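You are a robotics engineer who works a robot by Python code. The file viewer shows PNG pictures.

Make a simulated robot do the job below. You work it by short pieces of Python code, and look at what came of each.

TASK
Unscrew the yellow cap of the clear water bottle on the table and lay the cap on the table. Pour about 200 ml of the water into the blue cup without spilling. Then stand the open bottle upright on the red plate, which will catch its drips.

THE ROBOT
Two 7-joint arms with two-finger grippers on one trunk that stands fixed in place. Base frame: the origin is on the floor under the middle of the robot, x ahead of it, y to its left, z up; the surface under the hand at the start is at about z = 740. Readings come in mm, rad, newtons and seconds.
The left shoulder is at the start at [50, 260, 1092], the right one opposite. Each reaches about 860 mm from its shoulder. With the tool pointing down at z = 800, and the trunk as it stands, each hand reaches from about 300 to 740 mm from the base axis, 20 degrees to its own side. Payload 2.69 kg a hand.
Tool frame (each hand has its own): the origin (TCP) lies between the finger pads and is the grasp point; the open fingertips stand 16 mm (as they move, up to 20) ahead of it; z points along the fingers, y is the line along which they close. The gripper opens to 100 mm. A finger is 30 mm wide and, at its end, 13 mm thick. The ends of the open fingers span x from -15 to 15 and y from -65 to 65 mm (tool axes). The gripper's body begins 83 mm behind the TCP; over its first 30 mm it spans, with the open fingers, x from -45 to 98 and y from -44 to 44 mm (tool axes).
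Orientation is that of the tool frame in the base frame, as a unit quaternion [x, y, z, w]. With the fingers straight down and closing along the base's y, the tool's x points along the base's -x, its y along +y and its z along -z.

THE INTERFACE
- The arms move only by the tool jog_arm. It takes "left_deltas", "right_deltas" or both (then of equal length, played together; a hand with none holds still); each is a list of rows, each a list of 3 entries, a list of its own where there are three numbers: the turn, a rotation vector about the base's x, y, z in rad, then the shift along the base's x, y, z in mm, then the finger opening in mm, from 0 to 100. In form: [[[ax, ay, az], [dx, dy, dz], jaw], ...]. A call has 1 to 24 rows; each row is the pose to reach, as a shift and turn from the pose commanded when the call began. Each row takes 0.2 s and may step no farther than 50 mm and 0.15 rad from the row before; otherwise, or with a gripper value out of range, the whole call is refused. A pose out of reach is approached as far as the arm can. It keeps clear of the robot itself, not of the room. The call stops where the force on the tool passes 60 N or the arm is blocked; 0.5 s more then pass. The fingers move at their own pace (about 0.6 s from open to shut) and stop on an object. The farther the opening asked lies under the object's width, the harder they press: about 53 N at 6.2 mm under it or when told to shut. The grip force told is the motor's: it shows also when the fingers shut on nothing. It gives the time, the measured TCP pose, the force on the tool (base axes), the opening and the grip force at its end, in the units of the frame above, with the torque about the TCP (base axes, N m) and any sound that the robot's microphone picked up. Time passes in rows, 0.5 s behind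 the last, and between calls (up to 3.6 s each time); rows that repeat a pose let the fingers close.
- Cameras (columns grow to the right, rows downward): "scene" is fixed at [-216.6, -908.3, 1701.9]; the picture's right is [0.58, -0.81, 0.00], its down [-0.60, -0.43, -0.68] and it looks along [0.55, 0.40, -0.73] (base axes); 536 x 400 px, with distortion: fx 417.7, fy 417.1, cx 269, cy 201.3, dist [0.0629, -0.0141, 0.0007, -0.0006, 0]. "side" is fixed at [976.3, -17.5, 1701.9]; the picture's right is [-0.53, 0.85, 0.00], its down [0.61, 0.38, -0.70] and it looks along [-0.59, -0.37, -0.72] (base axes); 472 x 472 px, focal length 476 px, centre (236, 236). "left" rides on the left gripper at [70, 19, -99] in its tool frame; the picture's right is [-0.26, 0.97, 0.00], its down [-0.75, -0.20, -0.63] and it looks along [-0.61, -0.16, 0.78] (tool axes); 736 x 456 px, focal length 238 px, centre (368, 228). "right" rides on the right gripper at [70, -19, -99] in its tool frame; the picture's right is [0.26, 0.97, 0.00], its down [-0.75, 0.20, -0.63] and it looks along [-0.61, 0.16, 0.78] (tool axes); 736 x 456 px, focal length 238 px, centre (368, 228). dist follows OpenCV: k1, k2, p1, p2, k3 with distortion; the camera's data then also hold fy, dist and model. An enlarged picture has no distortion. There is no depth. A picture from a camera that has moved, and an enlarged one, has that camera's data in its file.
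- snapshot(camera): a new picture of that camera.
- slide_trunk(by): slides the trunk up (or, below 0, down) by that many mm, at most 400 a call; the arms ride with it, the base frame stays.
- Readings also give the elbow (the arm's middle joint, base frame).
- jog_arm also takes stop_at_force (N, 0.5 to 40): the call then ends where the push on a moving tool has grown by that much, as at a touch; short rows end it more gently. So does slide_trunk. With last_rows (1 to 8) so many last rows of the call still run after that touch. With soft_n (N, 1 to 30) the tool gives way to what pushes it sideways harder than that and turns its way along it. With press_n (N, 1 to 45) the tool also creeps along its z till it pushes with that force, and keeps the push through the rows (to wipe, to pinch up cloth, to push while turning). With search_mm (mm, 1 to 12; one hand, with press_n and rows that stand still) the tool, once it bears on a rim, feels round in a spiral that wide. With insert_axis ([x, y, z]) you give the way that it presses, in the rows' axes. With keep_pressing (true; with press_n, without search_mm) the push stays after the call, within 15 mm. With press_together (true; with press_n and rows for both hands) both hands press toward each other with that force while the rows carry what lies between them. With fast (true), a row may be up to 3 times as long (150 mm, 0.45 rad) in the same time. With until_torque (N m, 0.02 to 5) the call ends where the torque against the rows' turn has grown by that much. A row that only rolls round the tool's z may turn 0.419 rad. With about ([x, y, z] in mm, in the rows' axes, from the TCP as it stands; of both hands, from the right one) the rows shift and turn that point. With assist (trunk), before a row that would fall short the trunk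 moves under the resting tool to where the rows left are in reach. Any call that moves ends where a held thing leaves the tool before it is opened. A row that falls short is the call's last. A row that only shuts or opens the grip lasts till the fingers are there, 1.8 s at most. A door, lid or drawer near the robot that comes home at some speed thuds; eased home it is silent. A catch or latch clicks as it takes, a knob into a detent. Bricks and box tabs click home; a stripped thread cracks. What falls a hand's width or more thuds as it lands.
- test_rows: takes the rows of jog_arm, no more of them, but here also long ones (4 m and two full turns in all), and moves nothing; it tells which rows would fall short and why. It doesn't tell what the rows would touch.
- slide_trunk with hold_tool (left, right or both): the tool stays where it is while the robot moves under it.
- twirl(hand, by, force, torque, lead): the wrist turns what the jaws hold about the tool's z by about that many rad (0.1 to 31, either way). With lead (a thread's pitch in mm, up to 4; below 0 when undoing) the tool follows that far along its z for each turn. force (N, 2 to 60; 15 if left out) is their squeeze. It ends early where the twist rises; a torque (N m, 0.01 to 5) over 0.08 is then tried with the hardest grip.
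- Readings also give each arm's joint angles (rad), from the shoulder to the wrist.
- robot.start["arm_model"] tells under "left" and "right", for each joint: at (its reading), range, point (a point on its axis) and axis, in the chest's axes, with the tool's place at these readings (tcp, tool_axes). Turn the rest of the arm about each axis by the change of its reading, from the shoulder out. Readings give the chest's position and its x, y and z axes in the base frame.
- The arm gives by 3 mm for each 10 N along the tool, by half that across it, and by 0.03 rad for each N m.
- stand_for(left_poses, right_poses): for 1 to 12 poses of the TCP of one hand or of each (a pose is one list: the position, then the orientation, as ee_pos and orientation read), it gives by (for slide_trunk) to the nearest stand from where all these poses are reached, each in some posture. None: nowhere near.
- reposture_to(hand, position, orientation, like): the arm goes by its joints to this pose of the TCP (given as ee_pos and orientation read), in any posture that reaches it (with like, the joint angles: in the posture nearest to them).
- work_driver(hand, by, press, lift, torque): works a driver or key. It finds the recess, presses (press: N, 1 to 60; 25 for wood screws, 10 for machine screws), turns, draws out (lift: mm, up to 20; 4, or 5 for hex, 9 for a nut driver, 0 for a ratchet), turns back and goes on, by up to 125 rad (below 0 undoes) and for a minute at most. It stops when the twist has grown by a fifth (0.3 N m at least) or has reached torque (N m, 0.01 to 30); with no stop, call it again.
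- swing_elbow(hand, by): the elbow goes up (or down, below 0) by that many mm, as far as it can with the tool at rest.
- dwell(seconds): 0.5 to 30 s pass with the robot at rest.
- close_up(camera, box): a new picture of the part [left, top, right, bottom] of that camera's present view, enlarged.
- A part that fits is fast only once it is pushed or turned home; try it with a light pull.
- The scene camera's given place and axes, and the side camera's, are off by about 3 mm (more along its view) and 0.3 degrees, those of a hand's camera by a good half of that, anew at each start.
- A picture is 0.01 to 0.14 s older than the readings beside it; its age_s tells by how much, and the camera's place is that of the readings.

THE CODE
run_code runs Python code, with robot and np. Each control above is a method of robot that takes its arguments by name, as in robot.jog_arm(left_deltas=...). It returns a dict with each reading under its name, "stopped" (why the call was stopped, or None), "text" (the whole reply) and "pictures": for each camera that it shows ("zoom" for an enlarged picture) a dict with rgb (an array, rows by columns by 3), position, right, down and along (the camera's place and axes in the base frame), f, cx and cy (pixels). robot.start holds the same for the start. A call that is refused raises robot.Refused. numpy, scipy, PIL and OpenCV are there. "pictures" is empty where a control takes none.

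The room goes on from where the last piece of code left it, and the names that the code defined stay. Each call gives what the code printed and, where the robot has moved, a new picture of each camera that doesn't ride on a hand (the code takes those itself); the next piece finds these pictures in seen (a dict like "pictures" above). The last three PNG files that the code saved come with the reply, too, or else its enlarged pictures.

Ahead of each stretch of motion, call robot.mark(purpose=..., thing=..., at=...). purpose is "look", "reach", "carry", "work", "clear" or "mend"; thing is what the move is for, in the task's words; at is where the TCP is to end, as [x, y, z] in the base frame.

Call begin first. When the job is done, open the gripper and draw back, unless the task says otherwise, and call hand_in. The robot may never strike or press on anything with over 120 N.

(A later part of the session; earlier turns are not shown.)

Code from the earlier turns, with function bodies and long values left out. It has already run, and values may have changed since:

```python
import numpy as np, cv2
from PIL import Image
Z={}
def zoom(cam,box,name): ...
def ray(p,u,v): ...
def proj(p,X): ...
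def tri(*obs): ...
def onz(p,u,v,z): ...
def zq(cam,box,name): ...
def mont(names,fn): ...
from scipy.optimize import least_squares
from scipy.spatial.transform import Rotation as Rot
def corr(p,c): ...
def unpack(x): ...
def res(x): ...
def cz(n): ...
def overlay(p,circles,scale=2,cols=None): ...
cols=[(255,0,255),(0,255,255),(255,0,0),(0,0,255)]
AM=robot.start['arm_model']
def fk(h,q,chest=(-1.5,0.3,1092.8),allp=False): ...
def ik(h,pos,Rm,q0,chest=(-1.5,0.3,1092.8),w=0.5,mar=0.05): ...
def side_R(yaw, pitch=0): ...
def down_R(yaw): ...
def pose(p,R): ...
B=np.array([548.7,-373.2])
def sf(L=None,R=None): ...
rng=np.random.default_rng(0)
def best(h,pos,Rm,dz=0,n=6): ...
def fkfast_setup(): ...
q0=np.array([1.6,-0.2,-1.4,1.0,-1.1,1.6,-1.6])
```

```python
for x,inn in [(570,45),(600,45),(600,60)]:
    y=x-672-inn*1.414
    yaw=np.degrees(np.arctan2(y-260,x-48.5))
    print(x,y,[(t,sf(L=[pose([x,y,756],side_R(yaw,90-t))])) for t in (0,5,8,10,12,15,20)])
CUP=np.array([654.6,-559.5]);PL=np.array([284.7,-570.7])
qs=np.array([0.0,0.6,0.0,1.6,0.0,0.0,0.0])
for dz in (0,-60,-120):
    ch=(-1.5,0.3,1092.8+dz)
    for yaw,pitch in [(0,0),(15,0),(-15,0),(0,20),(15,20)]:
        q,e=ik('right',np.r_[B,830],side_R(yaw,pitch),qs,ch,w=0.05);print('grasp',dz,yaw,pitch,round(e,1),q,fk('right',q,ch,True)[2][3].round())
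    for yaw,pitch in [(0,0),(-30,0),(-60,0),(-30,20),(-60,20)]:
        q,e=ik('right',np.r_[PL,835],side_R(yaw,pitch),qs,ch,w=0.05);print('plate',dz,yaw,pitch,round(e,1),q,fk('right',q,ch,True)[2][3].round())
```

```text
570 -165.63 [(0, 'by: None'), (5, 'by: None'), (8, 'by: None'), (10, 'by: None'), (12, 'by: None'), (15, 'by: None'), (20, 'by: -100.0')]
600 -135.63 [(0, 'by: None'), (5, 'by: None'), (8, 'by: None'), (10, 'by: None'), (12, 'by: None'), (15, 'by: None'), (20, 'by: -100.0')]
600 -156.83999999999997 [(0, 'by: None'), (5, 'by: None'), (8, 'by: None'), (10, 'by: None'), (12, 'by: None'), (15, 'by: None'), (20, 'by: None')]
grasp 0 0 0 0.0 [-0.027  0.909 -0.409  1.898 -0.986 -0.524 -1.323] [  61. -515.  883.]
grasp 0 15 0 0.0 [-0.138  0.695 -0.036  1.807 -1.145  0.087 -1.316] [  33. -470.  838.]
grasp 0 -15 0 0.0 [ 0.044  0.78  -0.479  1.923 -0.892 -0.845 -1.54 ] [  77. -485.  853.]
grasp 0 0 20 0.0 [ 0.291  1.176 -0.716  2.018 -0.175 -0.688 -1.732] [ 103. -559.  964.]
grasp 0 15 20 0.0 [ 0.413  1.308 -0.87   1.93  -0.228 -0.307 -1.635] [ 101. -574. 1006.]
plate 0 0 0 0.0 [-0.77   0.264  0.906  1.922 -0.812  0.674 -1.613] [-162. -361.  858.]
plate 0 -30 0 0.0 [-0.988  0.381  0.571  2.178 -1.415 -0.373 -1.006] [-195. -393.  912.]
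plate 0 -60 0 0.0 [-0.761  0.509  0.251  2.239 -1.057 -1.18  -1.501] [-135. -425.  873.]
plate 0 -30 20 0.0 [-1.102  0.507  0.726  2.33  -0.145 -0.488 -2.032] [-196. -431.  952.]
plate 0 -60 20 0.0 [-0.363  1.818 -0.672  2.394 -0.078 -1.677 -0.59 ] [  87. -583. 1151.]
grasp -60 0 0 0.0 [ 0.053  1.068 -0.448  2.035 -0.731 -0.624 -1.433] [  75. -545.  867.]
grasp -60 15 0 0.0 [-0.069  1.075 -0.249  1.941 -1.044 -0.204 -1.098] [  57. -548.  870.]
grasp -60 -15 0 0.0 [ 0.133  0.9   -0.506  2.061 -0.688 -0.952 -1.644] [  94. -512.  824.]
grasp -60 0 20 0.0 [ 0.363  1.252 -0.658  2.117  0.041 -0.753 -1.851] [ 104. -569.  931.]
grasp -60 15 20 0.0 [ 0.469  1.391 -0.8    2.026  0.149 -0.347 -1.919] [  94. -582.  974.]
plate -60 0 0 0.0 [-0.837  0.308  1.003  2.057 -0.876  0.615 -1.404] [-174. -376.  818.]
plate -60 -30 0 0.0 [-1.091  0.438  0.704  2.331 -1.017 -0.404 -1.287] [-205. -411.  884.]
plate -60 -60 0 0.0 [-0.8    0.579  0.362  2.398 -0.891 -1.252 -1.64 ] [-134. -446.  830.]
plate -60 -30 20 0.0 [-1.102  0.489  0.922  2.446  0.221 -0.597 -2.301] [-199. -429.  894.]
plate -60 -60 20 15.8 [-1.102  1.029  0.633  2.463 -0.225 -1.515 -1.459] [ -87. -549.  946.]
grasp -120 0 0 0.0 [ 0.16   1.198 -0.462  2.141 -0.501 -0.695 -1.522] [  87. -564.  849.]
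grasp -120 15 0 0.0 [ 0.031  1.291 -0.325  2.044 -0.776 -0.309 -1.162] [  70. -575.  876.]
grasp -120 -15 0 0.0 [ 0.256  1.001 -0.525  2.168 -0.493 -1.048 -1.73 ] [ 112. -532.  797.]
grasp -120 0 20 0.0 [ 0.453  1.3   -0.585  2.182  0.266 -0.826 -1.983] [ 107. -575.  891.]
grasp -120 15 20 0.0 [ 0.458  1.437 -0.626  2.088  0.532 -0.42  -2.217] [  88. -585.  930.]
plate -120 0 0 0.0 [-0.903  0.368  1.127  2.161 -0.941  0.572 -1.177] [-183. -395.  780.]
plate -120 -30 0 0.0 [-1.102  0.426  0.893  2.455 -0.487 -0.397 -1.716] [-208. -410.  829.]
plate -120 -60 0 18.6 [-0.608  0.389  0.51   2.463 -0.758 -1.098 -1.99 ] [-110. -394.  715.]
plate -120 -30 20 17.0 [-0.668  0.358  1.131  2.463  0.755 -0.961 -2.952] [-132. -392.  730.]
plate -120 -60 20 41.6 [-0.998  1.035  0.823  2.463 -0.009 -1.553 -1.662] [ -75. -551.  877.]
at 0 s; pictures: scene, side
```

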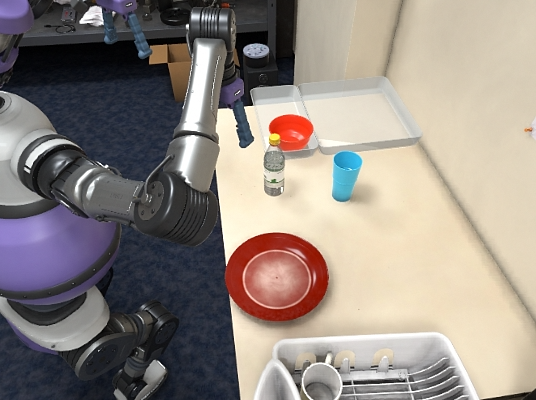

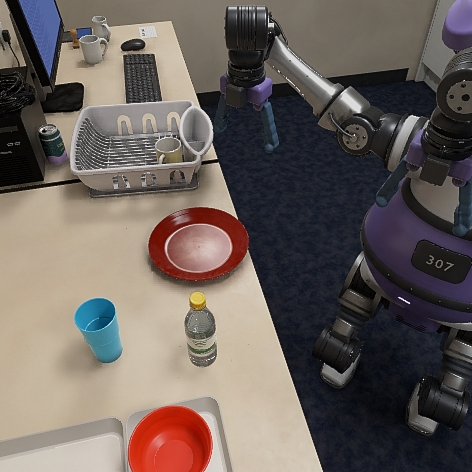

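```python
zq('scene',[240,320,350,400],'sc_rack');zq('side',[140,90,240,205],'sd_rack')
mont(['sc_rack','sd_rack'],'m1.png')
print(robot.test_rows(left_deltas=[[[0,0,0],[80,-70,-200],60]])['text'])
```

```text
every row is in reach
at 0 s; pictures: scene, side, m1.png
```

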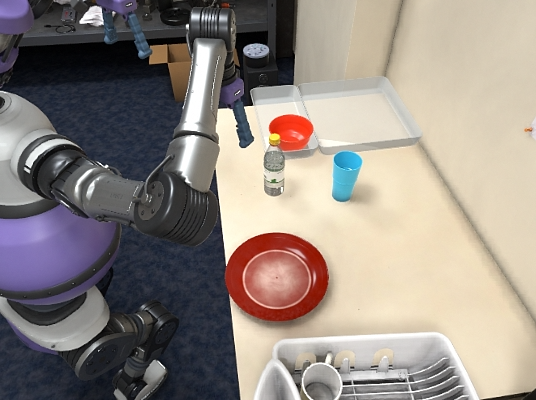

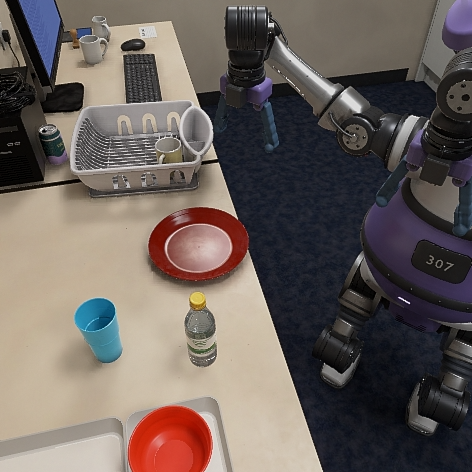

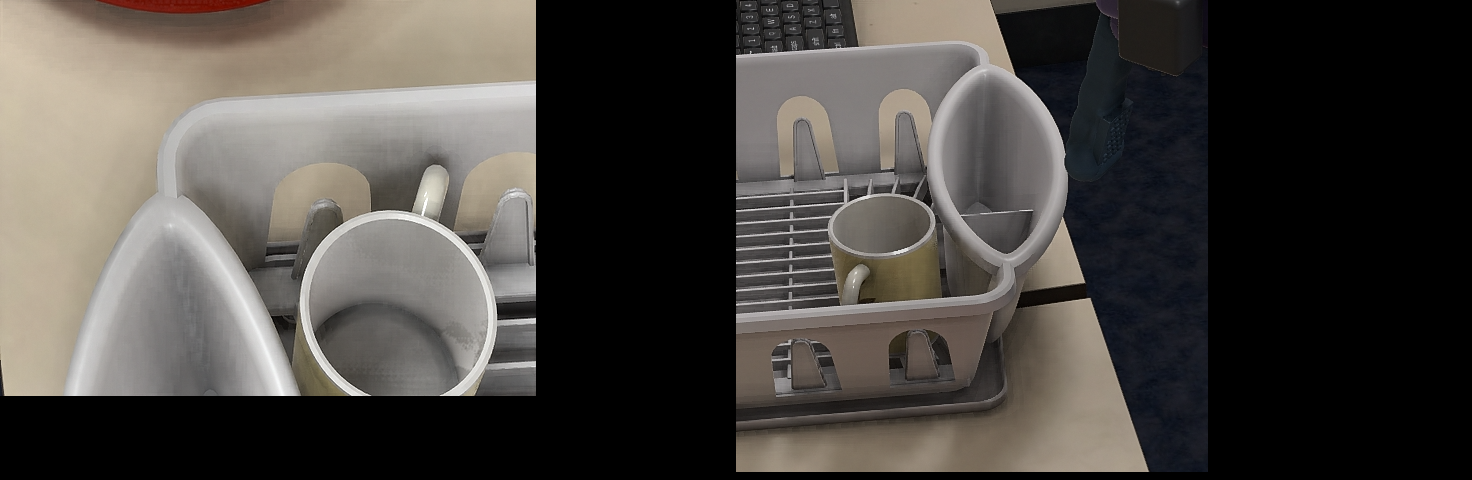

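```python
print(tri((cz('sc_rack'),168,200),(cz('sd_rack'),272,264)),tri((cz('sc_rack'),183,118),(cz('sd_rack'),268,294)))
print(onz(cz('sd_rack'),331,170,850))
def chest(dz): return (-1.5,0.3,1092.8+dz)
def pourR(yaw,tilt): return side_R(yaw)@Rot.from_rotvec([0,0,np.radians(tilt)]).as_matrix()
GZ=835
for dz in(0,-70):
  for gy in (20,35):
    ch=chest(dz)
    q=np.array([0.0,0.9,0,1.8,-1.2,0.4,-1.2])
    a=side_R(gy)[:,2]
    py=30; pd=np.array([np.sin(np.radians(py)),-np.cos(np.radians(py))])
    seq=[('pre',np.r_[B,GZ+20]-a*75,side_R(gy)),('grasp',np.r_[B,GZ],side_R(gy)),('mid',np.array([470,-130,860.]),side_R(45)),
         ('prepour',np.r_[CUP-pd*140,GZ+40],side_R(py)),('pour',np.r_[CUP-pd*125,915],pourR(py,85)),('up',np.r_[CUP-pd*140,GZ+50],side_R(py)),('way',np.array([400,-520,880.]),side_R(5)),('plate',np.r_[PL,GZ+4],side_R(-15)),('back',np.r_[PL,GZ+30]-side_R(-15)[:,2]*70,side_R(-15))]
    print(dz,gy)
    for n,p,R in seq:
        q,e=ik('right',p,R,q,ch,w=0.3);ps=fk('right',q,ch,True)[2]
        print('  ',n,round(e,1),q,'elbow',ps[3].round(),'wrist',ps[5].round())
```

```text
(array([  64.723, -718.022,  857.468]), [0.2, 0.2]) (array([  96.139, -701.422,  857.621]), [1.54, 1.54])
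[ -65.209 -755.24   850.   ]
0 20
   pre 0.0 [-0.39   0.623  0.296  1.959 -1.141  0.359 -1.303] elbow [ -35. -457.  841.] wrist [ 286. -469.  855.]
   grasp 0.0 [-0.121  0.616  0.07   1.776 -1.232  0.3   -1.276] elbow [  36. -451.  824.] wrist [ 356. -443.  835.]
   mid 0.0 [-0.106  0.439 -0.236  2.087 -1.772  0.451 -0.907] elbow [  36. -396.  792.] wrist [ 325. -275.  860.]
   prepour 0.0 [ 0.143  0.565  0.284  1.49  -1.273  0.836 -1.274] elbow [ 107. -441.  823.] wrist [ 407. -541.  875.]
   pour 0.0 [ 0.139  0.896  0.02   1.504 -0.85   0.598  0.113] elbow [  97. -518.  892.] wrist [ 415. -554.  915.]
   up 0.0 [ 0.115  0.68   0.187  1.511 -1.132  0.729 -1.294] elbow [  97. -470.  842.] wrist [ 407. -541.  885.]
   way 0.0 [-0.532  0.405  0.736  2.019 -1.292  0.533 -1.145] elbow [ -90. -402.  828.] wrist [ 196. -538.  880.]
   plate 0.0 [-0.642  0.045  0.939  2.079 -1.232  0.505 -1.35 ] elbow [-139. -291.  822.] wrist [  87. -518.  839.]
   back 0.0 [-0.76  -0.105  1.086  2.195 -1.099  0.64  -1.392] elbow [-172. -243.  847.] wrist [  19. -500.  865.]
0 35
   pre 0.0 [-0.248  0.681  0.329  1.727 -0.937  0.766 -1.451] elbow [   5. -473.  844.] wrist [ 319. -534.  855.]
   grasp 0.0 [-0.023  0.625  0.12   1.608 -1.04   0.69  -1.448] elbow [  62. -455.  826.] wrist [ 381. -491.  835.]
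   mid 0.0 [-0.132  0.312 -0.147  2.087 -1.796  0.58  -0.964] elbow [  26. -358.  778.] wrist [ 325. -275.  860.]
   prepour 0.0 [ 0.161  0.516  0.332  1.49  -1.34   0.887 -1.255] elbow [ 113. -428.  816.] wrist [ 407. -541.  875.]
   pour 0.0 [ 0.147  0.809  0.109  1.504 -1.016  0.669  0.203] elbow [ 101. -500.  872.] wrist [ 415. -554.  915.]
   up 0.0 [ 0.132  0.619  0.245  1.511 -1.226  0.789 -1.258] elbow [ 103. -455.  832.] wrist [ 407. -541.  885.]
   way 0.0 [-0.465  0.338  0.772  2.019 -1.382  0.624 -1.105] elbow [ -76. -382.  812.] wrist [ 196. -538.  880.]
   plate 0.0 [-0.583  0.003  0.982  2.079 -1.31   0.576 -1.308] elbow [-124. -277.  811.] wrist [  87. -518.  839.]
   back 0.0 [-0.702 -0.133  1.128  2.195 -1.166  0.7   -1.347] elbow [-158. -234.  836.] wrist [  19. -500.  865.]
-70 20
   pre 0.0 [-0.503  0.913  0.34   2.101 -1.179  0.145 -1.002] elbow [ -30. -525.  841.] wrist [ 286. -469.  855.]
   grasp 0.0 [-0.101  1.025 -0.116  1.925 -1.155 -0.014 -1.002] elbow [  51. -541.  848.] wrist [ 356. -443.  835.]
   mid 0.0 [-0.003  0.507 -0.232  2.233 -2.068  0.522 -0.458] elbow [  67. -416.  732.] wrist [ 325. -275.  860.]
   prepour 0.0 [ 0.202  0.593  0.335  1.612 -1.428  0.878 -1.021] elbow [ 121. -450.  762.] wrist [ 407. -541.  875.]
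   pour 0.0 [ 0.212  0.844  0.174  1.6   -1.207  0.708  0.485] elbow [ 113. -509.  815.] wrist [ 415. -554.  915.]
   up 0.0 [ 0.18   0.684  0.272  1.626 -1.349  0.796 -1.008] elbow [ 113. -472.  778.] wrist [ 407. -541.  885.]
   way 0.0 [-0.371  0.361  0.887  2.146 -1.613  0.763 -0.771] elbow [ -50. -391.  736.] wrist [ 196. -538.  880.]
   plate 0.0 [-0.534  0.032  1.108  2.241 -1.578  0.671 -0.922] elbow [-111. -288.  735.] wrist [  87. -518.  839.]
   back 0.0 [-0.641 -0.097  1.297  2.347 -1.363  0.784 -0.986] elbow [-145. -247.  755.] wrist [  19. -500.  865.]
-70 35
   pre 0.0 [-0.274  0.794  0.399  1.862 -0.977  0.697 -1.236] elbow [   5. -500.  800.] wrist [ 319. -534.  855.]
   grasp 0.0 [-0.018  0.758  0.127  1.755 -1.099  0.605 -1.209] elbow [  64. -488.  785.] wrist [ 381. -491.  835.]
   mid 0.0 [-0.042  0.295 -0.103  2.233 -2.026  0.719 -0.633] elbow [  55. -354.  706.] wrist [ 325. -275.  860.]
   prepour 0.0 [ 0.235  0.519  0.395  1.612 -1.51   0.959 -1.01 ] elbow [ 132. -430.  752.] wrist [ 407. -541.  875.]
   pour 0.0 [ 0.286  0.635  0.342  1.599 -1.467  0.925  0.555] elbow [ 140. -461.  777.] wrist [ 415. -554.  915.]
   up 0.0 [ 0.236  0.549  0.379  1.626 -1.501  0.941 -0.98 ] elbow [ 131. -438.  757.] wrist [ 407. -541.  885.]
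   way 0.0 [-0.243  0.266  0.937  2.146 -1.683  0.922 -0.787] elbow [ -15. -362.  715.] wrist [ 196. -538.  880.]
   plate 0.0 [-0.398 -0.03   1.185  2.241 -1.641  0.824 -0.931] elbow [ -73. -268.  715.] wrist [  87. -518.  839.]
   back 0.0 [-0.513 -0.128  1.372  2.347 -1.434  0.916 -0.955] elbow [-110. -237.  734.] wrist [  19. -500.  865.]
at 0 s; pictures: none, as the robot has not moved
```

```python
CMD={h:[np.array(robot.start[h+'_ee_pos'],float),down_R(180)] for h in('left','right')}
def mkrows(h,poses,base=None):
    p0,R0=CMD[h] if base is None else base
    return [[[float(a) for a in Rot.from_matrix(R@R0.T).as_rotvec()],[float(a) for a in (np.array(p)-p0)],float(j)] for p,R,j in poses]
for x,inn in [(580,45)]:
  y=x-672-inn*1.414;yaw=np.degrees(np.arctan2(y-260,x-48.5))
  for t in (15,20,25,30,35):
    ps=[([460,-120,1000],down_R(-100),40),([500,-130,950],side_R(yaw,90-t/2),40),([x,y,830],side_R(yaw,90-t),40),([x,y,760],side_R(yaw,90-t),40)]
    print(x,round(y),round(yaw),t,robot.test_rows(left_deltas=mkrows('left',ps))['text'],'|',sf(L=[pose([x,y,760],side_R(yaw,90-t))]))
for p in ([460,-120,1000],[480,-140,1000],[450,-130,1040],[450,-130,1060]):
    print(p,robot.test_rows(left_deltas=mkrows('left',[(p,down_R(180),40)]))['text'],sf(L=[pose(p,down_R(180))]))
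```

```text
580 -156 -38 15 every row is in reach | by: None
580 -156 -38 20 every row is in reach | by: -100.0
580 -156 -38 25 every row is in reach | by: -100.0
580 -156 -38 30 every row is in reach | by: -100.0
580 -156 -38 35 every row is in reach | by: -100.0
[460, -120, 1000] every row is in reach by: 100.0
[480, -140, 1000] every row is in reach by: 100.0
[450, -130, 1040] every row is in reach by: 100.0
[450, -130, 1060] every row is in reach by: 100.0
at 0 s; pictures: scene, side
```

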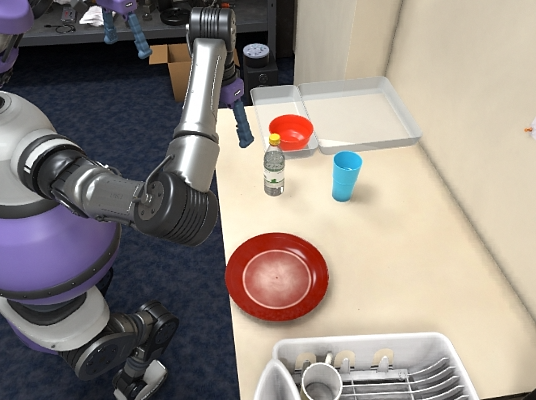

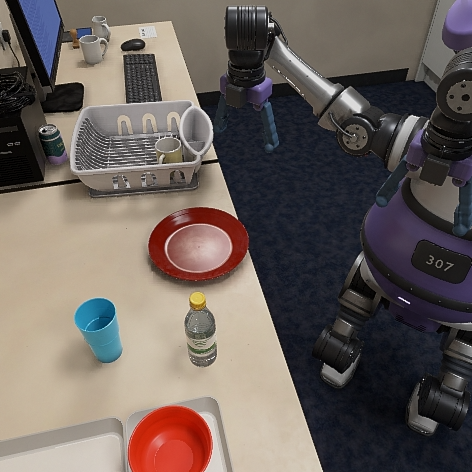

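```python
for x,inn in [(580,45),(580,60),(620,50)]:
  y=x-672-inn*1.414;yaw=np.degrees(np.arctan2(y-260,x-48.5))
  for t in (5,10,15,20):
    ps=[([460,-120,1000],down_R(-100),40),([500,-130,950],side_R(yaw,90-t/2),40),([x,y,830],side_R(yaw,90-t),40),([x,y,760],side_R(yaw,90-t),40)]
    print(x,round(y),round(yaw),t,robot.test_rows(left_deltas=mkrows('left',ps))['text'])
GZ=828;PT=10
def pourR(yaw,tilt):
    a=np.array([np.cos(np.radians(yaw)),np.sin(np.radians(yaw)),0])
    return Rot.from_rotvec(a*np.radians(tilt)).as_matrix()@side_R(yaw,PT)
gy=25;py=30;pd=np.array([np.sin(np.radians(py)),-np.cos(np.radians(py))]);a=side_R(gy,PT)[:,2]
seq=[('pre',np.r_[B,GZ+15]-a*75,side_R(gy,PT)),('grasp',np.r_[B,GZ],side_R(gy,PT)),('mid',np.array([470,-140,860.]),side_R(45,PT)),
         ('prepour',np.r_[CUP-pd*140,GZ+40],side_R(py,PT)),('pour',np.r_[CUP-pd*125,915],pourR(py,85)),('up',np.r_[CUP-pd*140,GZ+50],side_R(py,PT)),('way',np.array([400,-520,880.]),side_R(5,PT)),('plate',np.r_[PL,GZ+4],side_R(-15,PT)),('back',np.r_[PL,GZ+30]-side_R(-15,PT)[:,2]*70,side_R(-15,PT))]
q=np.array([0.0,1.0,0,1.8,-1.0,0.5,-1.4]);QS={}
for n,p,R in seq:
    q,e=ik('right',p,R,q,chest(0),w=0.3);ps=fk('right',q,chest(0),True)[2];QS[n]=q
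    print('  ',n,round(e,1),q,'elbow',ps[3].round(),'wrist',ps[5].round())
qa=np.array(robot.start['right_joint angles'])
path=[]
for s_ in np.linspace(0,1,9)[1:]:
    p,R,ps=fk('right',qa+(QS['pre']-qa)*s_,chest(0),True);path.append((p,R,100));print(p.round(),R[:,2],ps[3].round())
print(robot.test_rows(right_deltas=mkrows('right',path+[(p,R,100) for n,p,R in seq[1:]]))['text'])
```

```text
580 -156 -38 5 left hand would fall short: row 3, 4 (row 3: joint 2 at its end (1 is at the shoulder); short by 35.0 mm and 0.0 rad; no clear posture reaches the last pose from here; it does with the tool turned by [-0.314, -0.419, 0.0] rad about the base axes; with assist the robot looks for a place from which the rows are in reach)
580 -156 -38 10 left hand would fall short: row 4 (row 4: joint 2 at its end (1 is at the shoulder); short by 56.0 mm and 0.0 rad; the last pose is in reach with the trunk moved by -100.0 mm; with assist the robot looks for a place from which the rows are in reach)
580 -156 -38 15 every row is in reach
580 -156 -38 20 every row is in reach
580 -177 -39 5 left hand would fall short: row 3, 4 (row 3: joint 2 at its end (1 is at the shoulder); short by 62.0 mm and 0.017 rad; no clear posture reaches the last pose from here; it does with the tool turned by [-0.332, -0.401, 0.0] rad about the base axes; with assist the robot looks for a place from which the rows are in reach)
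580 -177 -39 10 left hand would fall short: row 3, 4 (row 3: joint 2 at its end (1 is at the shoulder); short by 34.0 mm and 0.017 rad; no clear posture reaches the last pose from here; it does with the tool turned by [-0.332, -0.401, 0.0] rad about the base axes; with assist the robot looks for a place from which the rows are in reach)
580 -177 -39 15 left hand would fall short: row 4 (row 4: joint 2 at its end (1 is at the shoulder); short by 55.0 mm and 0.0 rad; the last pose is in reach with the trunk moved by -100.0 mm; with assist the robot looks for a place from which the rows are in reach)
580 -177 -39 20 every row is in reach
620 -123 -34 5 left hand would fall short: row 3, 4 (row 3: joint 2 at its end (1 is at the shoulder); short by 44.0 mm and 0.0 rad; no clear posture reaches the last pose from here; it does with the tool turned by [-0.297, -0.436, 0.0] rad about the base axes; with assist the robot looks for a place from which the rows are in reach)
620 -123 -34 10 left hand would fall short: row 3, 4 (row 3: joint 2 at its end (1 is at the shoulder); short by 10.0 mm and 0.0 rad; no clear posture reaches the last pose from here; it does with the tool turned by [-0.297, -0.436, 0.0] rad about the base axes; with assist the robot looks for a place from which the rows are in reach)
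620 -123 -34 15 every row is in reach
620 -123 -34 20 every row is in reach
   pre 0.0 [-0.488  1.006  0.225  1.962 -0.966  0.236 -1.216] elbow [ -15. -541.  931.] wrist [ 299. -490.  892.]
   grasp 0.0 [-0.058  0.995 -0.204  1.786 -1.083  0.159 -1.13 ] elbow [  57. -534.  909.] wrist [ 366. -459.  864.]
   mid 0.0 [-0.053  0.522 -0.241  2.158 -2.09   0.592 -0.501] elbow [  52. -420.  804.] wrist [ 327. -283.  896.]
   prepour 0.0 [ 0.155  0.618  0.26   1.541 -1.496  0.878 -1.042] elbow [ 109. -455.  833.] wrist [ 410. -539.  904.]
   pour 0.0 [ 0.283  0.729  0.176  1.346 -1.094  1.004  0.185] elbow [ 135. -482.  864.] wrist [ 435. -583.  918.]
   up 0.0 [ 0.141  0.691  0.207  1.558 -1.437  0.816 -1.018] elbow [ 103. -473.  846.] wrist [ 410. -539.  914.]
   way 0.0 [-0.437  0.366  0.816  2.085 -1.703  0.774 -0.771] elbow [ -67. -391.  812.] wrist [ 199. -538.  916.]
   plate 0.0 [-0.608  0.044  0.997  2.147 -1.669  0.636 -0.926] elbow [-130. -291.  817.] wrist [  90. -518.  868.]
   back 0.0 [-0.746 -0.079  1.165  2.287 -1.473  0.733 -0.98 ] elbow [-170. -252.  845.] wrist [  23. -501.  906.]
[ 337. -403. 1122.] [ 0.076  0.222 -0.972] [  51. -572. 1202.]
[ 377. -383. 1082.] [ 0.156  0.427 -0.891] [  63. -583. 1161.]
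[ 411. -365. 1045.] [ 0.25   0.592 -0.766] [  68. -589. 1118.]
[ 441. -355. 1012.] [ 0.363  0.699 -0.616] [  65. -589. 1075.]
[ 464. -353.  978.] [ 0.495  0.736 -0.462] [  55. -585. 1033.]
[ 481. -361.  942.] [ 0.638  0.698 -0.325] [  38. -575.  994.]
[ 488. -379.  902.] [ 0.777  0.588 -0.225] [  14. -560.  960.]
[ 482. -404.  856.] [ 0.893  0.416 -0.174] [ -15. -541.  931.]
right hand would fall short: row 12, 13, 14, 15, 16 (row 12: joint 7 at its end (1 is at the shoulder); short by 19.0 mm and 2.007 rad; another posture of the arm reaches the last pose; with assist the robot looks for a place from which the rows are in reach)
at 0 s; pictures: scene, side
```

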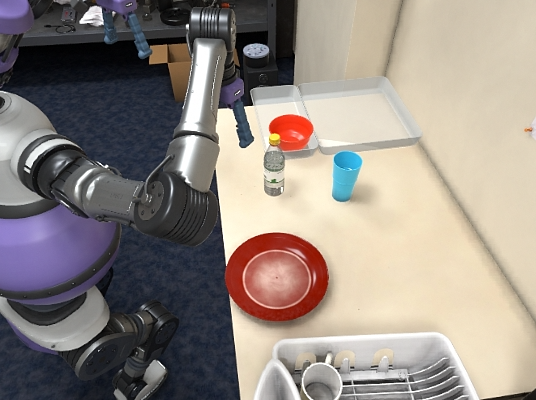

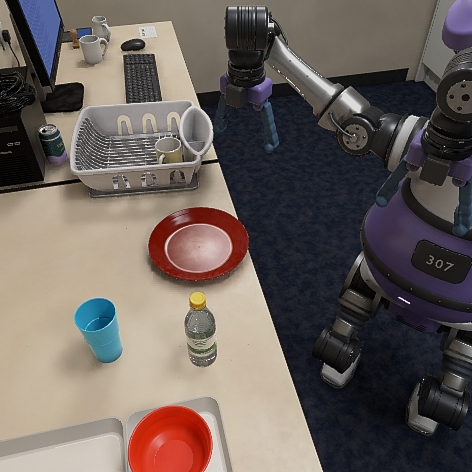

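```python
def plan(gy,py,my=45,ply=-10,qinit=[0.0,0.8,0.2,1.8,-1.1,0.7,-1.3],verbose=False,sgn=1):
    pd=sgn*np.array([np.sin(np.radians(py)),-np.cos(np.radians(py))]);a=side_R(gy,PT)[:,2]
    seq=[('pre',np.r_[B,GZ+15]-a*75,side_R(gy,PT)),('grasp',np.r_[B,GZ],side_R(gy,PT)),('mid',np.array([470,-140,860.]),side_R(my,PT)),
         ('prepour',np.r_[CUP-pd*140,GZ+40],side_R(py,PT)),('pour',np.r_[CUP-pd*125,915],pourR(py,sgn*88)),('up',np.r_[CUP-pd*140,GZ+50],side_R(py,PT)),('way',np.array([400,-520,880.]),side_R(10,PT)),('plate',np.r_[PL,GZ+4],side_R(ply,PT)),('back',np.r_[PL,GZ+30]-side_R(ply,PT)[:,2]*70,side_R(ply,PT))]
    q=np.array(qinit);QS={}
    for n,p,R in seq:
        q,e=ik('right',p,R,q,chest(0),w=0.3);ps=fk('right',q,chest(0),True)[2];QS[n]=q
        if verbose: print('  ',n,round(e,1),q,'elbow',ps[3].round(),'wrist',ps[5].round())
    path=[]
    for s_ in np.linspace(0,1,9)[1:]:
        p,R,ps=fk('right',qa+(QS['pre']-qa)*s_,chest(0),True);path.append((p,R,100))
    print(gy,py,my,sgn,robot.test_rows(right_deltas=mkrows('right',path+[(p,R,100) for n,p,R in seq[1:]]))['text'][:160])
    return QS
for gy,py,my in [(40,30,45),(40,40,50),(35,15,40),(15,15,30),(0,0,30),(0,20,30),(-15,0,20)]:
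    plan(gy,py,my)
plan(35,10,45,sgn=-1)
QS=plan(38,35,48,verbose=True)
```

```text
40 30 45 1 right hand would fall short: row 12, 13, 15, 16 (row 12: joint 7 at its end (1 is at the shoulder); short by 21.0 mm and 2.077 rad; another posture of the arm r
40 40 50 1 right hand would fall short: row 12, 13, 15, 16 (row 12: joint 7 at its end (1 is at the shoulder); short by 25.0 mm and 2.531 rad; another posture of the arm r
35 15 40 1 right hand would fall short: row 12, 13, 15, 16 (row 12: joint 5, 7 at its end (1 is at the shoulder); short by 7.0 mm and 0.803 rad; another posture of the arm
15 15 30 1 right hand would fall short: row 12, 13, 15, 16 (row 12: joint 5, 7 at its end (1 is at the shoulder); short by 7.0 mm and 0.803 rad; another posture of the arm
0 0 30 1 right hand would fall short: row 12, 13, 15, 16 (row 12: joint 5, 7 at its end (1 is at the shoulder); short by 8.0 mm and 0.873 rad; another posture of the arm
0 20 30 1 right hand would fall short: row 12, 13, 15, 16 (row 12: joint 5, 7 at its end (1 is at the shoulder); short by 8.0 mm and 0.803 rad; another posture of the arm
-15 0 20 1 right hand would fall short: row 8, 9, 10, 12, 13, 15, 16 (row 8: joint 3, 7 at its end (1 is at the shoulder); short by 17.0 mm and 1.222 rad; another posture 
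35 10 45 -1 right hand would fall short: row 11, 12, 13, 15, 16 (row 11: the arm is stretched; short by 20.0 mm and 0.017 rad; another posture of the arm reaches the last p
   pre 0.0 [-0.245  0.82   0.302  1.747 -1.071  0.78  -1.248] elbow [  14. -505.  874.] wrist [ 331. -543.  892.]
   grasp 0.0 [ 0.005  0.742  0.056  1.631 -1.204  0.711 -1.224] elbow [  70. -484.  850.] wrist [ 390. -497.  864.]
   mid 0.0 [-0.063  0.405 -0.141  2.134 -1.975  0.744 -0.684] elbow [  49. -387.  788.] wrist [ 335. -290.  896.]
   prepour 0.0 [ 0.187  0.592  0.328  1.484 -1.463  1.042 -1.123] elbow [ 117. -449.  831.] wrist [ 409. -561.  904.]
   pour 0.0 [ 0.328  0.711  0.217  1.266 -1.093  1.164  0.201] elbow [ 147. -478.  865.] wrist [ 438. -602.  916.]
   up 0.0 [ 0.172  0.652  0.284  1.502 -1.409  0.991 -1.102] elbow [ 112. -464.  841.] wrist [ 409. -561.  914.]
   way 0.0 [-0.37   0.355  0.858  2.031 -1.618  0.918 -0.875] elbow [ -49. -389.  804.] wrist [ 201. -555.  916.]
   plate 0.0 [-0.535  0.04   1.07   2.1   -1.59   0.805 -1.024] elbow [-111. -291.  805.] wrist [  86. -536.  868.]
   back 0.0 [-0.666 -0.05   1.245  2.22  -1.414  0.905 -1.036] elbow [-151. -262.  829.] wrist [  18. -524.  906.]
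38 35 48 1 right hand would fall short: row 12, 13, 14, 15 (row 12: joint 7 at its end (1 is at the shoulder); short by 23.0 mm and 2.374 rad; another posture of the arm r
at 0 s; pictures: scene, side
```

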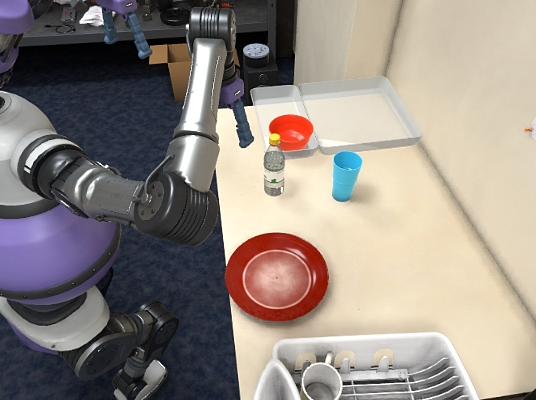

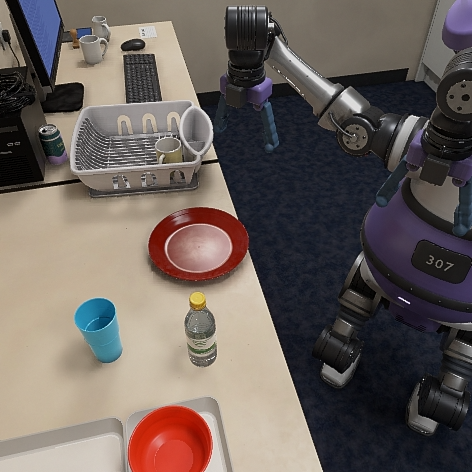

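```python
def mkrows(h,poses,base=None):
    p0,R0=CMD[h] if base is None else base
    rows=[];prev=np.zeros(3)
    for p,R,j in poses:
        v=Rot.from_matrix(R@R0.T).as_rotvec();n=np.linalg.norm(v)
        if n>1e-6:
            v2=v*(n-2*np.pi)/n
            if np.linalg.norm(v2-prev)<np.linalg.norm(v-prev): v=v2
        prev=v
        rows.append([[float(a) for a in v],[float(a) for a in (np.array(p)-p0)],float(j)])
    return rows
for gy,py,my in [(30,30,45),(35,30,45),(25,30,45)]:
    QS=plan(gy,py,my)
```

```text
30 30 45 1 every row is in reach
35 30 45 1 every row is in reach
25 30 45 1 every row is in reach
at 0 s; pictures: scene, side
```

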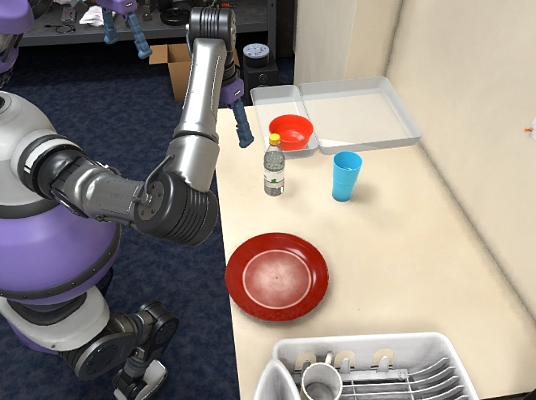

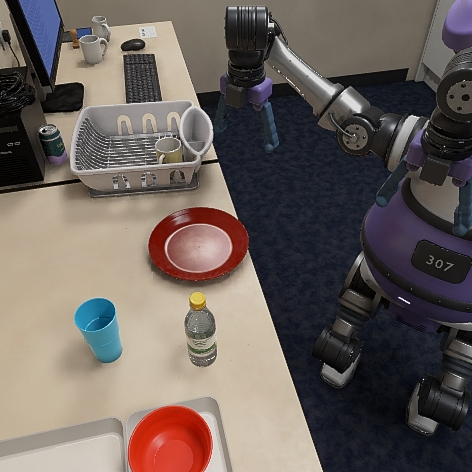

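```python
from scipy.spatial.transform import Slerp
def ease(n,a=0.2,b=0.2):
    t=np.linspace(0,1,2001);v=np.ones_like(t)
    if a>0:v=np.minimum(v,t/a)
    if b>0:v=np.minimum(v,(1-t)/b)
    s=np.cumsum(v);s=(s-s[0])/(s[-1]-s[0])
    return np.interp(np.arange(1,n+1)/n,t,s)
def bez(P,s):
    P=[np.array(p,float) for p in P]
    while len(P)>1:P=[(1-s)*a+s*b for a,b in zip(P[:-1],P[1:])]
    return P[0]
def slerp(R0,R1,s): return Rot.from_rotvec(Rot.from_matrix(R1@R0.T).as_rotvec()*s).as_matrix()@R0
def steps(h,poses):
    p,R=CMD[h];m=[0,0]
    for p1,R1,j in poses:
        m[0]=max(m[0],np.linalg.norm(p1-p));m[1]=max(m[1],Rot.from_matrix(R1@R.T).magnitude());p,R=p1,R1
    return np.round(m,3)
LOG=[]
def show(r,hs=('left','right')):
    print('t',r['time_s'],'stopped',r['stopped'],'chest',r.get('chest position'))
    for h in hs:
        print(h,'pos',r[h+'_ee_pos'],'F',r[h+'_ft_force'],'M',r[h+'_moment'],'w',r[h+'_gripper_width'],'g',r[h+'_grip_force'],'\n   q',r[h+'_joint angles'],'elb',r[h+'_elbow'],
              'err',np.round(np.array(r[h+'_ee_pos'])-CMD[h][0],1),np.round(Rot.from_matrix(Rot.from_quat(r[h+'_orientation']).as_matrix()@CMD[h][1].T).as_rotvec(),3))
def go(L=None,R=None,quiet=False,**kw):
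    a={}
    if L: a['left_deltas']=mkrows('left',L)
    if R: a['right_deltas']=mkrows('right',R)
    r=robot.jog_arm(**a,**kw);LOG.append(r)
    for h,ps in(('left',L),('right',R)):
        if ps:
            if r['stopped']: CMD[h]=[np.array(r[h+'_ee_pos'],float),Rot.from_quat(r[h+'_orientation']).as_matrix()]
            else: CMD[h]=[np.array(ps[-1][0],float),ps[-1][1]]
    if not quiet:
        show(r)
        ex=[l for l in r['text'].split('\n') if not l.startswith(('left_','right_','time_s','chest','trunk travel'))]
        if ex: print(ex)
    return r
gy=32;Rg=side_R(gy,PT);ag=Rg[:,2];G=np.r_[B,GZ];pre=G-ag*90+np.array([0,0,8])
p0,R0=CMD['right']
ctrl=[p0,p0+np.array([70,0,-100]),pre-ag*60+np.array([0,0,50]),pre]
reach=[(bez(ctrl,s_),slerp(R0,Rg,s_),100) for s_ in ease(24,0.15,0.2)]
print(steps('right',reach))
for p,R,j in reach[2::3]: print(p.round(),R[:,2],(p-205*R[:,2]).round())
py=30;pd=np.array([np.sin(np.radians(py)),-np.cos(np.radians(py))])
rest=[(G,Rg),(np.array([470,-140,860.]),side_R(45,PT)),(np.r_[CUP-pd*140,GZ+40],side_R(py,PT)),(np.r_[CUP-pd*125,915],pourR(py,88)),(np.r_[CUP-pd*140,GZ+50],side_R(py,PT)),(np.array([400,-520,880.]),side_R(10,PT)),(np.r_[PL,GZ+4],side_R(-10,PT)),(np.r_[PL,GZ+30]-side_R(-10,PT)[:,2]*70,side_R(-10,PT))]
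print(robot.test_rows(right_deltas=mkrows('right',reach[1::2]+[(p,R,100) for p,R in rest]))['text'])
```

```text
[20.632  0.137]
[ 305. -423. 1147.] [-0.024  0.11  -0.994] [ 310. -445. 1351.]
[ 335. -426. 1097.] [-0.022  0.367 -0.93 ] [ 340. -501. 1287.]
[ 365. -430. 1043.] [ 0.063  0.589 -0.805] [ 352. -551. 1208.]
[ 393. -433.  989.] [ 0.217  0.736 -0.641] [ 348. -584. 1120.]
[ 420. -435.  938.] [ 0.414  0.783 -0.464] [ 335. -595. 1033.]
[ 445. -432.  893.] [ 0.621  0.722 -0.305] [ 318. -580.  955.]
[ 466. -424.  861.] [ 0.786  0.585 -0.2  ] [ 305. -544.  902.]
[ 474. -420.  852.] [ 0.835  0.522 -0.174] [ 302. -527.  887.]
every row is in reach
at 0 s; pictures: scene, side
```

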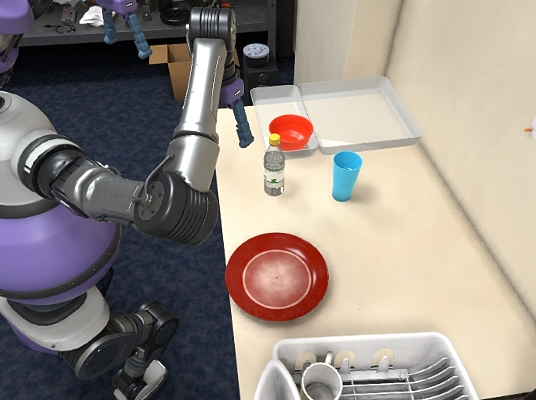

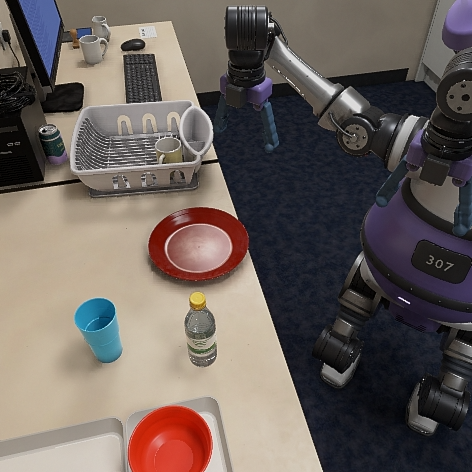

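```python
robot.mark(purpose='reach',thing='clear water bottle',at=[float(a) for a in G])
r=go(R=reach)
p=robot.snapshot(camera='right')['pictures']['right'];p['cam']='right';Z['r_pre']=p
prof=[(742,30),(800,32.5),(850,32.5),(879,30.5),(935,16.5),(955,15)]
Image.fromarray(overlay(p,[(*B,z,r_) for z,r_ in prof],2,cols)).save('o1.png')
```

```text
t 5.2 stopped None chest [0.5, 0.1, 1093.1]
left pos [372.5, -59.6, 1206.5] F [-0.1, -0.8, -0.2] M [0.03, 0.0, 0.03] w 99.9 g 0.0 
   q [2.11, -0.051, -1.222, 1.232, -1.121, 2.009, -1.66] elb [326.7, 225.3, 1267.9] err [0. 0. 0.] [-0. -0.  0.]
right pos [473.6, -420.8, 852.0] F [-0.2, -0.6, 0.8] M [-0.03, 0.01, -0.03] w 100.0 g 0.0 
   q [0.602, 1.597, -1.292, 1.855, 0.916, 0.534, -2.782] elb [64.0, -591.8, 1088.0] err [ 0.1 -0.6  0.4] [ 0.002 -0.003  0.001]
["right joints allow a turn about the tool's z of: [5.76, -0.175]"]
at 5 s; pictures: scene, side, o1.png
```

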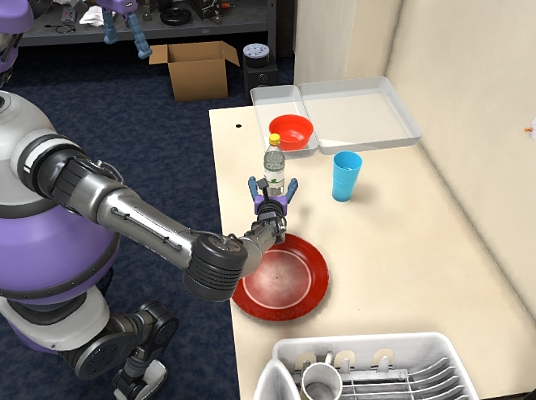

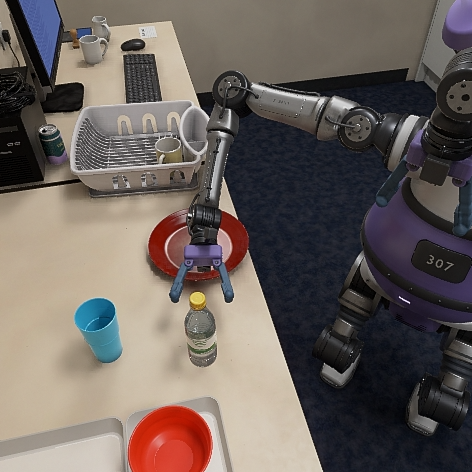

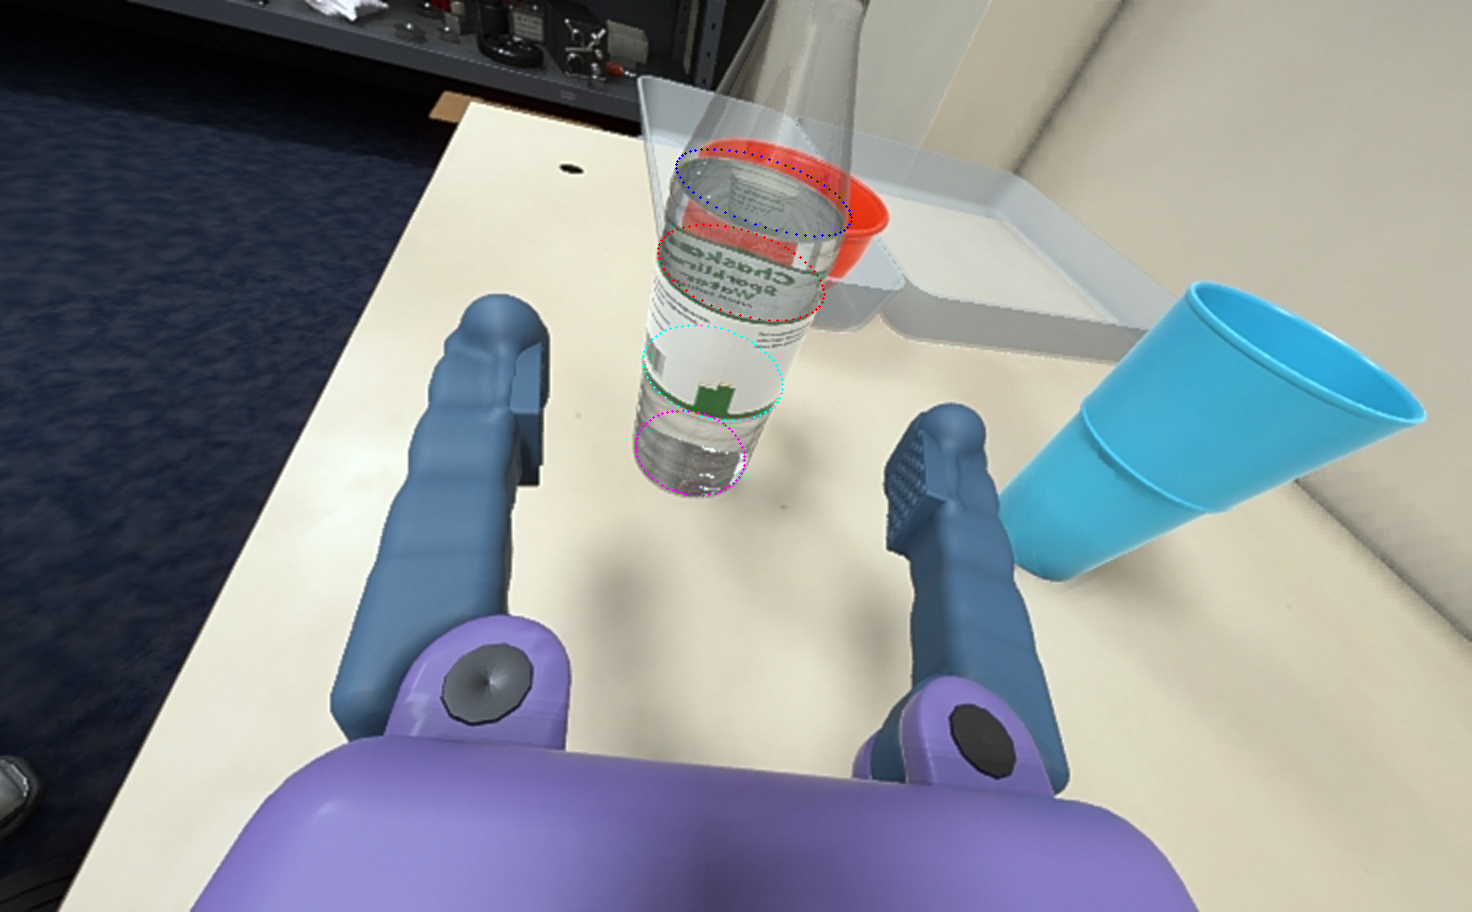

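```python
zq('right',[290,0,470,260],'r_bot');zq('right',[485,130,725,300],'r_cup')
p=Z['r_bot']
prof=[(740,29),(745,31.5),(800,32.5),(850,32.5),(865,32.5),(879,30.5),(890,27),(900,23.5),(910,19.5),(920,15.5),(930,13)]
Image.fromarray(overlay(p,[(*B,z,r_) for z,r_ in prof],3,cols)[:,600:1650]).save('o1.png')
cp=[(740,29.8),(830,38.5),(886.7,41.9)]
Image.fromarray(overlay(Z['r_cup'],[(*CUP,z,r_) for z,r_ in cp],2,cols)).save('o2.png')
```

```text
at 5 s; pictures: o1.png, o2.png
```

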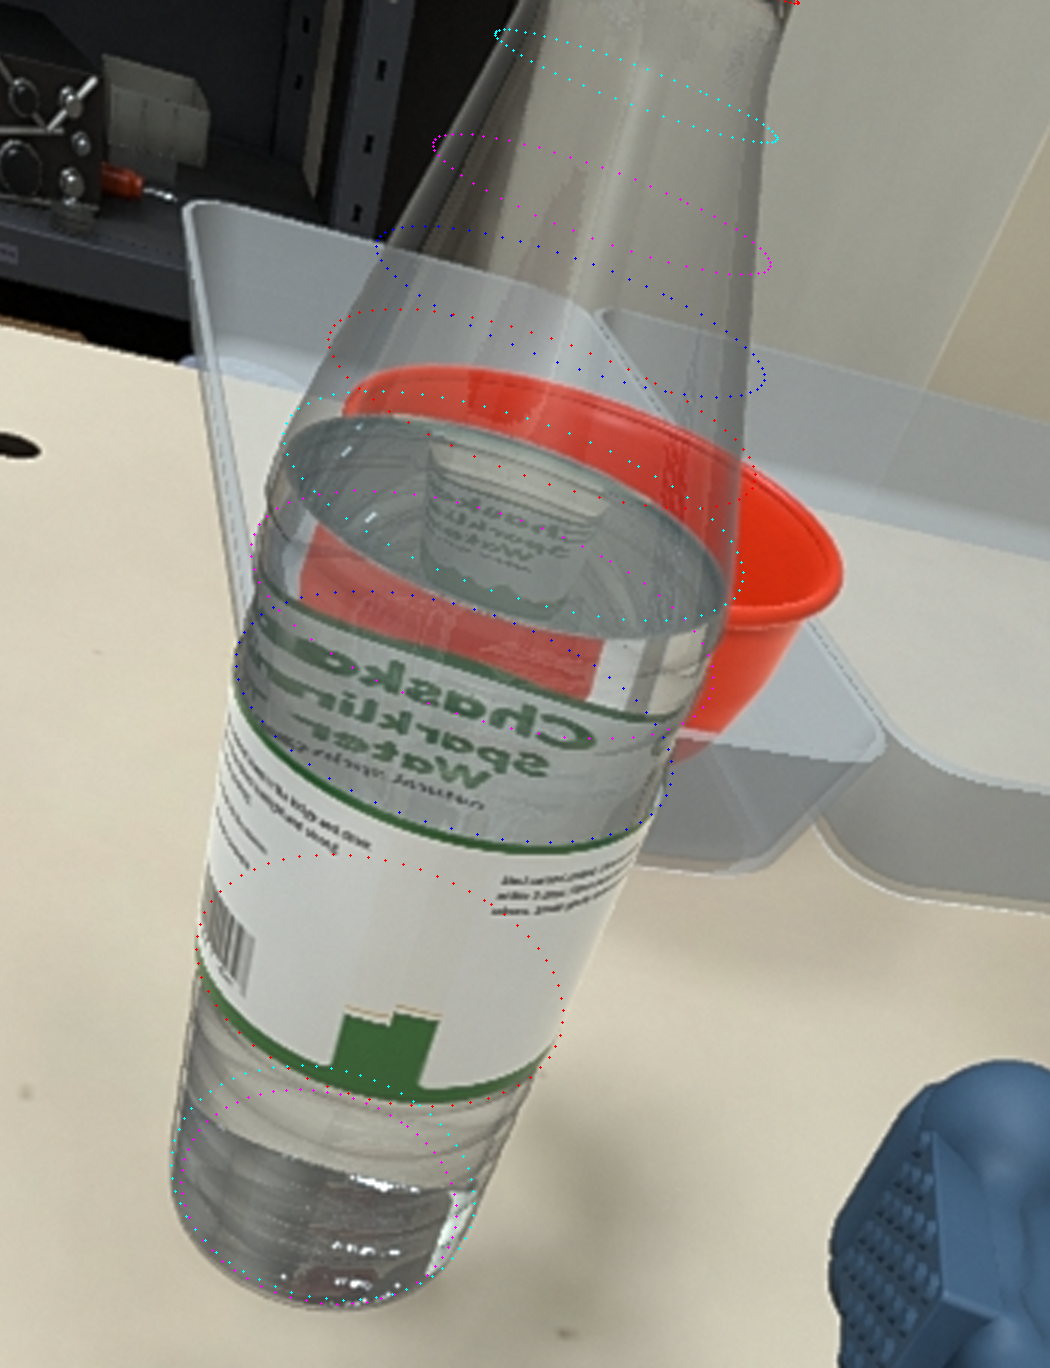

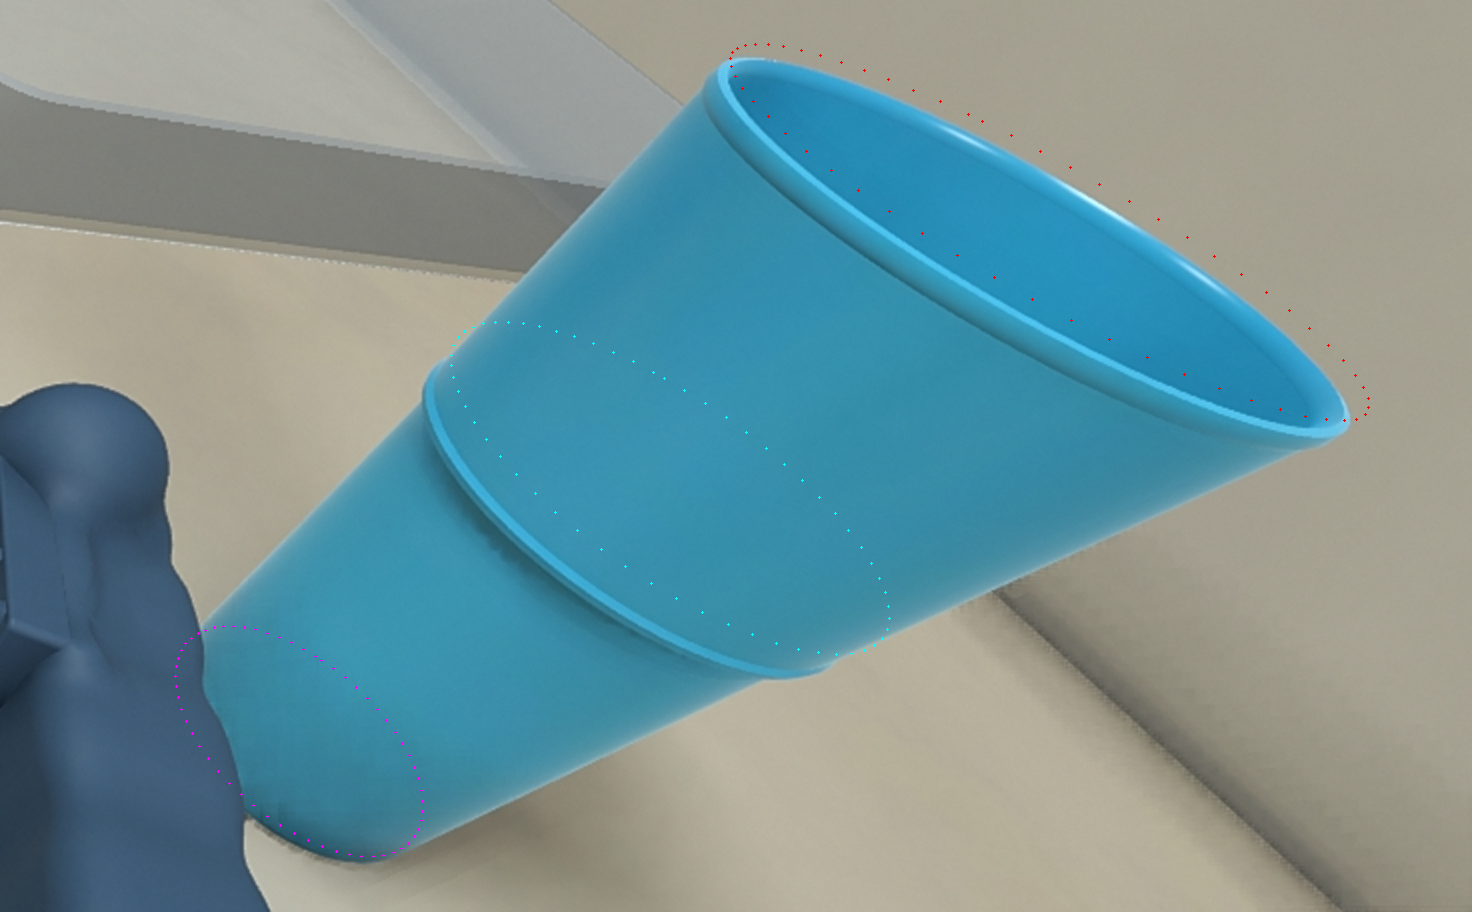

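```python
def corr(p,c):
    # offsets in the camera's own axes
    q=dict(p);A=np.stack([p['right'],p['down'],p['along']],1)
    R=Rot.from_rotvec(A@c[3:]).as_matrix()
    q['position']=np.array(p['position'])+A@c[:3]
    for k in ['right','down','along']: q[k]=R@np.array(p[k])
    return q
zq('right',[225,35,305,100],'r_far')
g=Z['r_far']['rgb'];Image.fromarray(g).save('o1.png')
for uv in [(783/2,507/2),(577/2,414/2)]:
    X=onz(Z['r_pre'],*uv,740);print(X,{n:proj(Z[n],X)[0].round(1) for n in['r1','sc2','sd1','l_cb','r_bot','r2']})
```

```text
[ 555.37  -431.276  740.   ] {'r1': array([270.5,  78.9]), 'sc2': array([329.1, 369.3]), 'sd1': array([120.9, 345.5]), 'l_cb': array([428.4,  88. ]), 'r_bot': array([388.2, 444.6]), 'r2': array([715.6,  36.9])}
[ 523.61  -313.201  740.   ] {'r1': array([487.7,  78.6]), 'sc2': array([140., 318.]), 'sd1': array([361.2, 412. ]), 'l_cb': array([568. ,   4.2]), 'r_bot': array([207.6, 363.1]), 'r2': array([957. ,  36.6])}
at 5 s; pictures: o1.png
```

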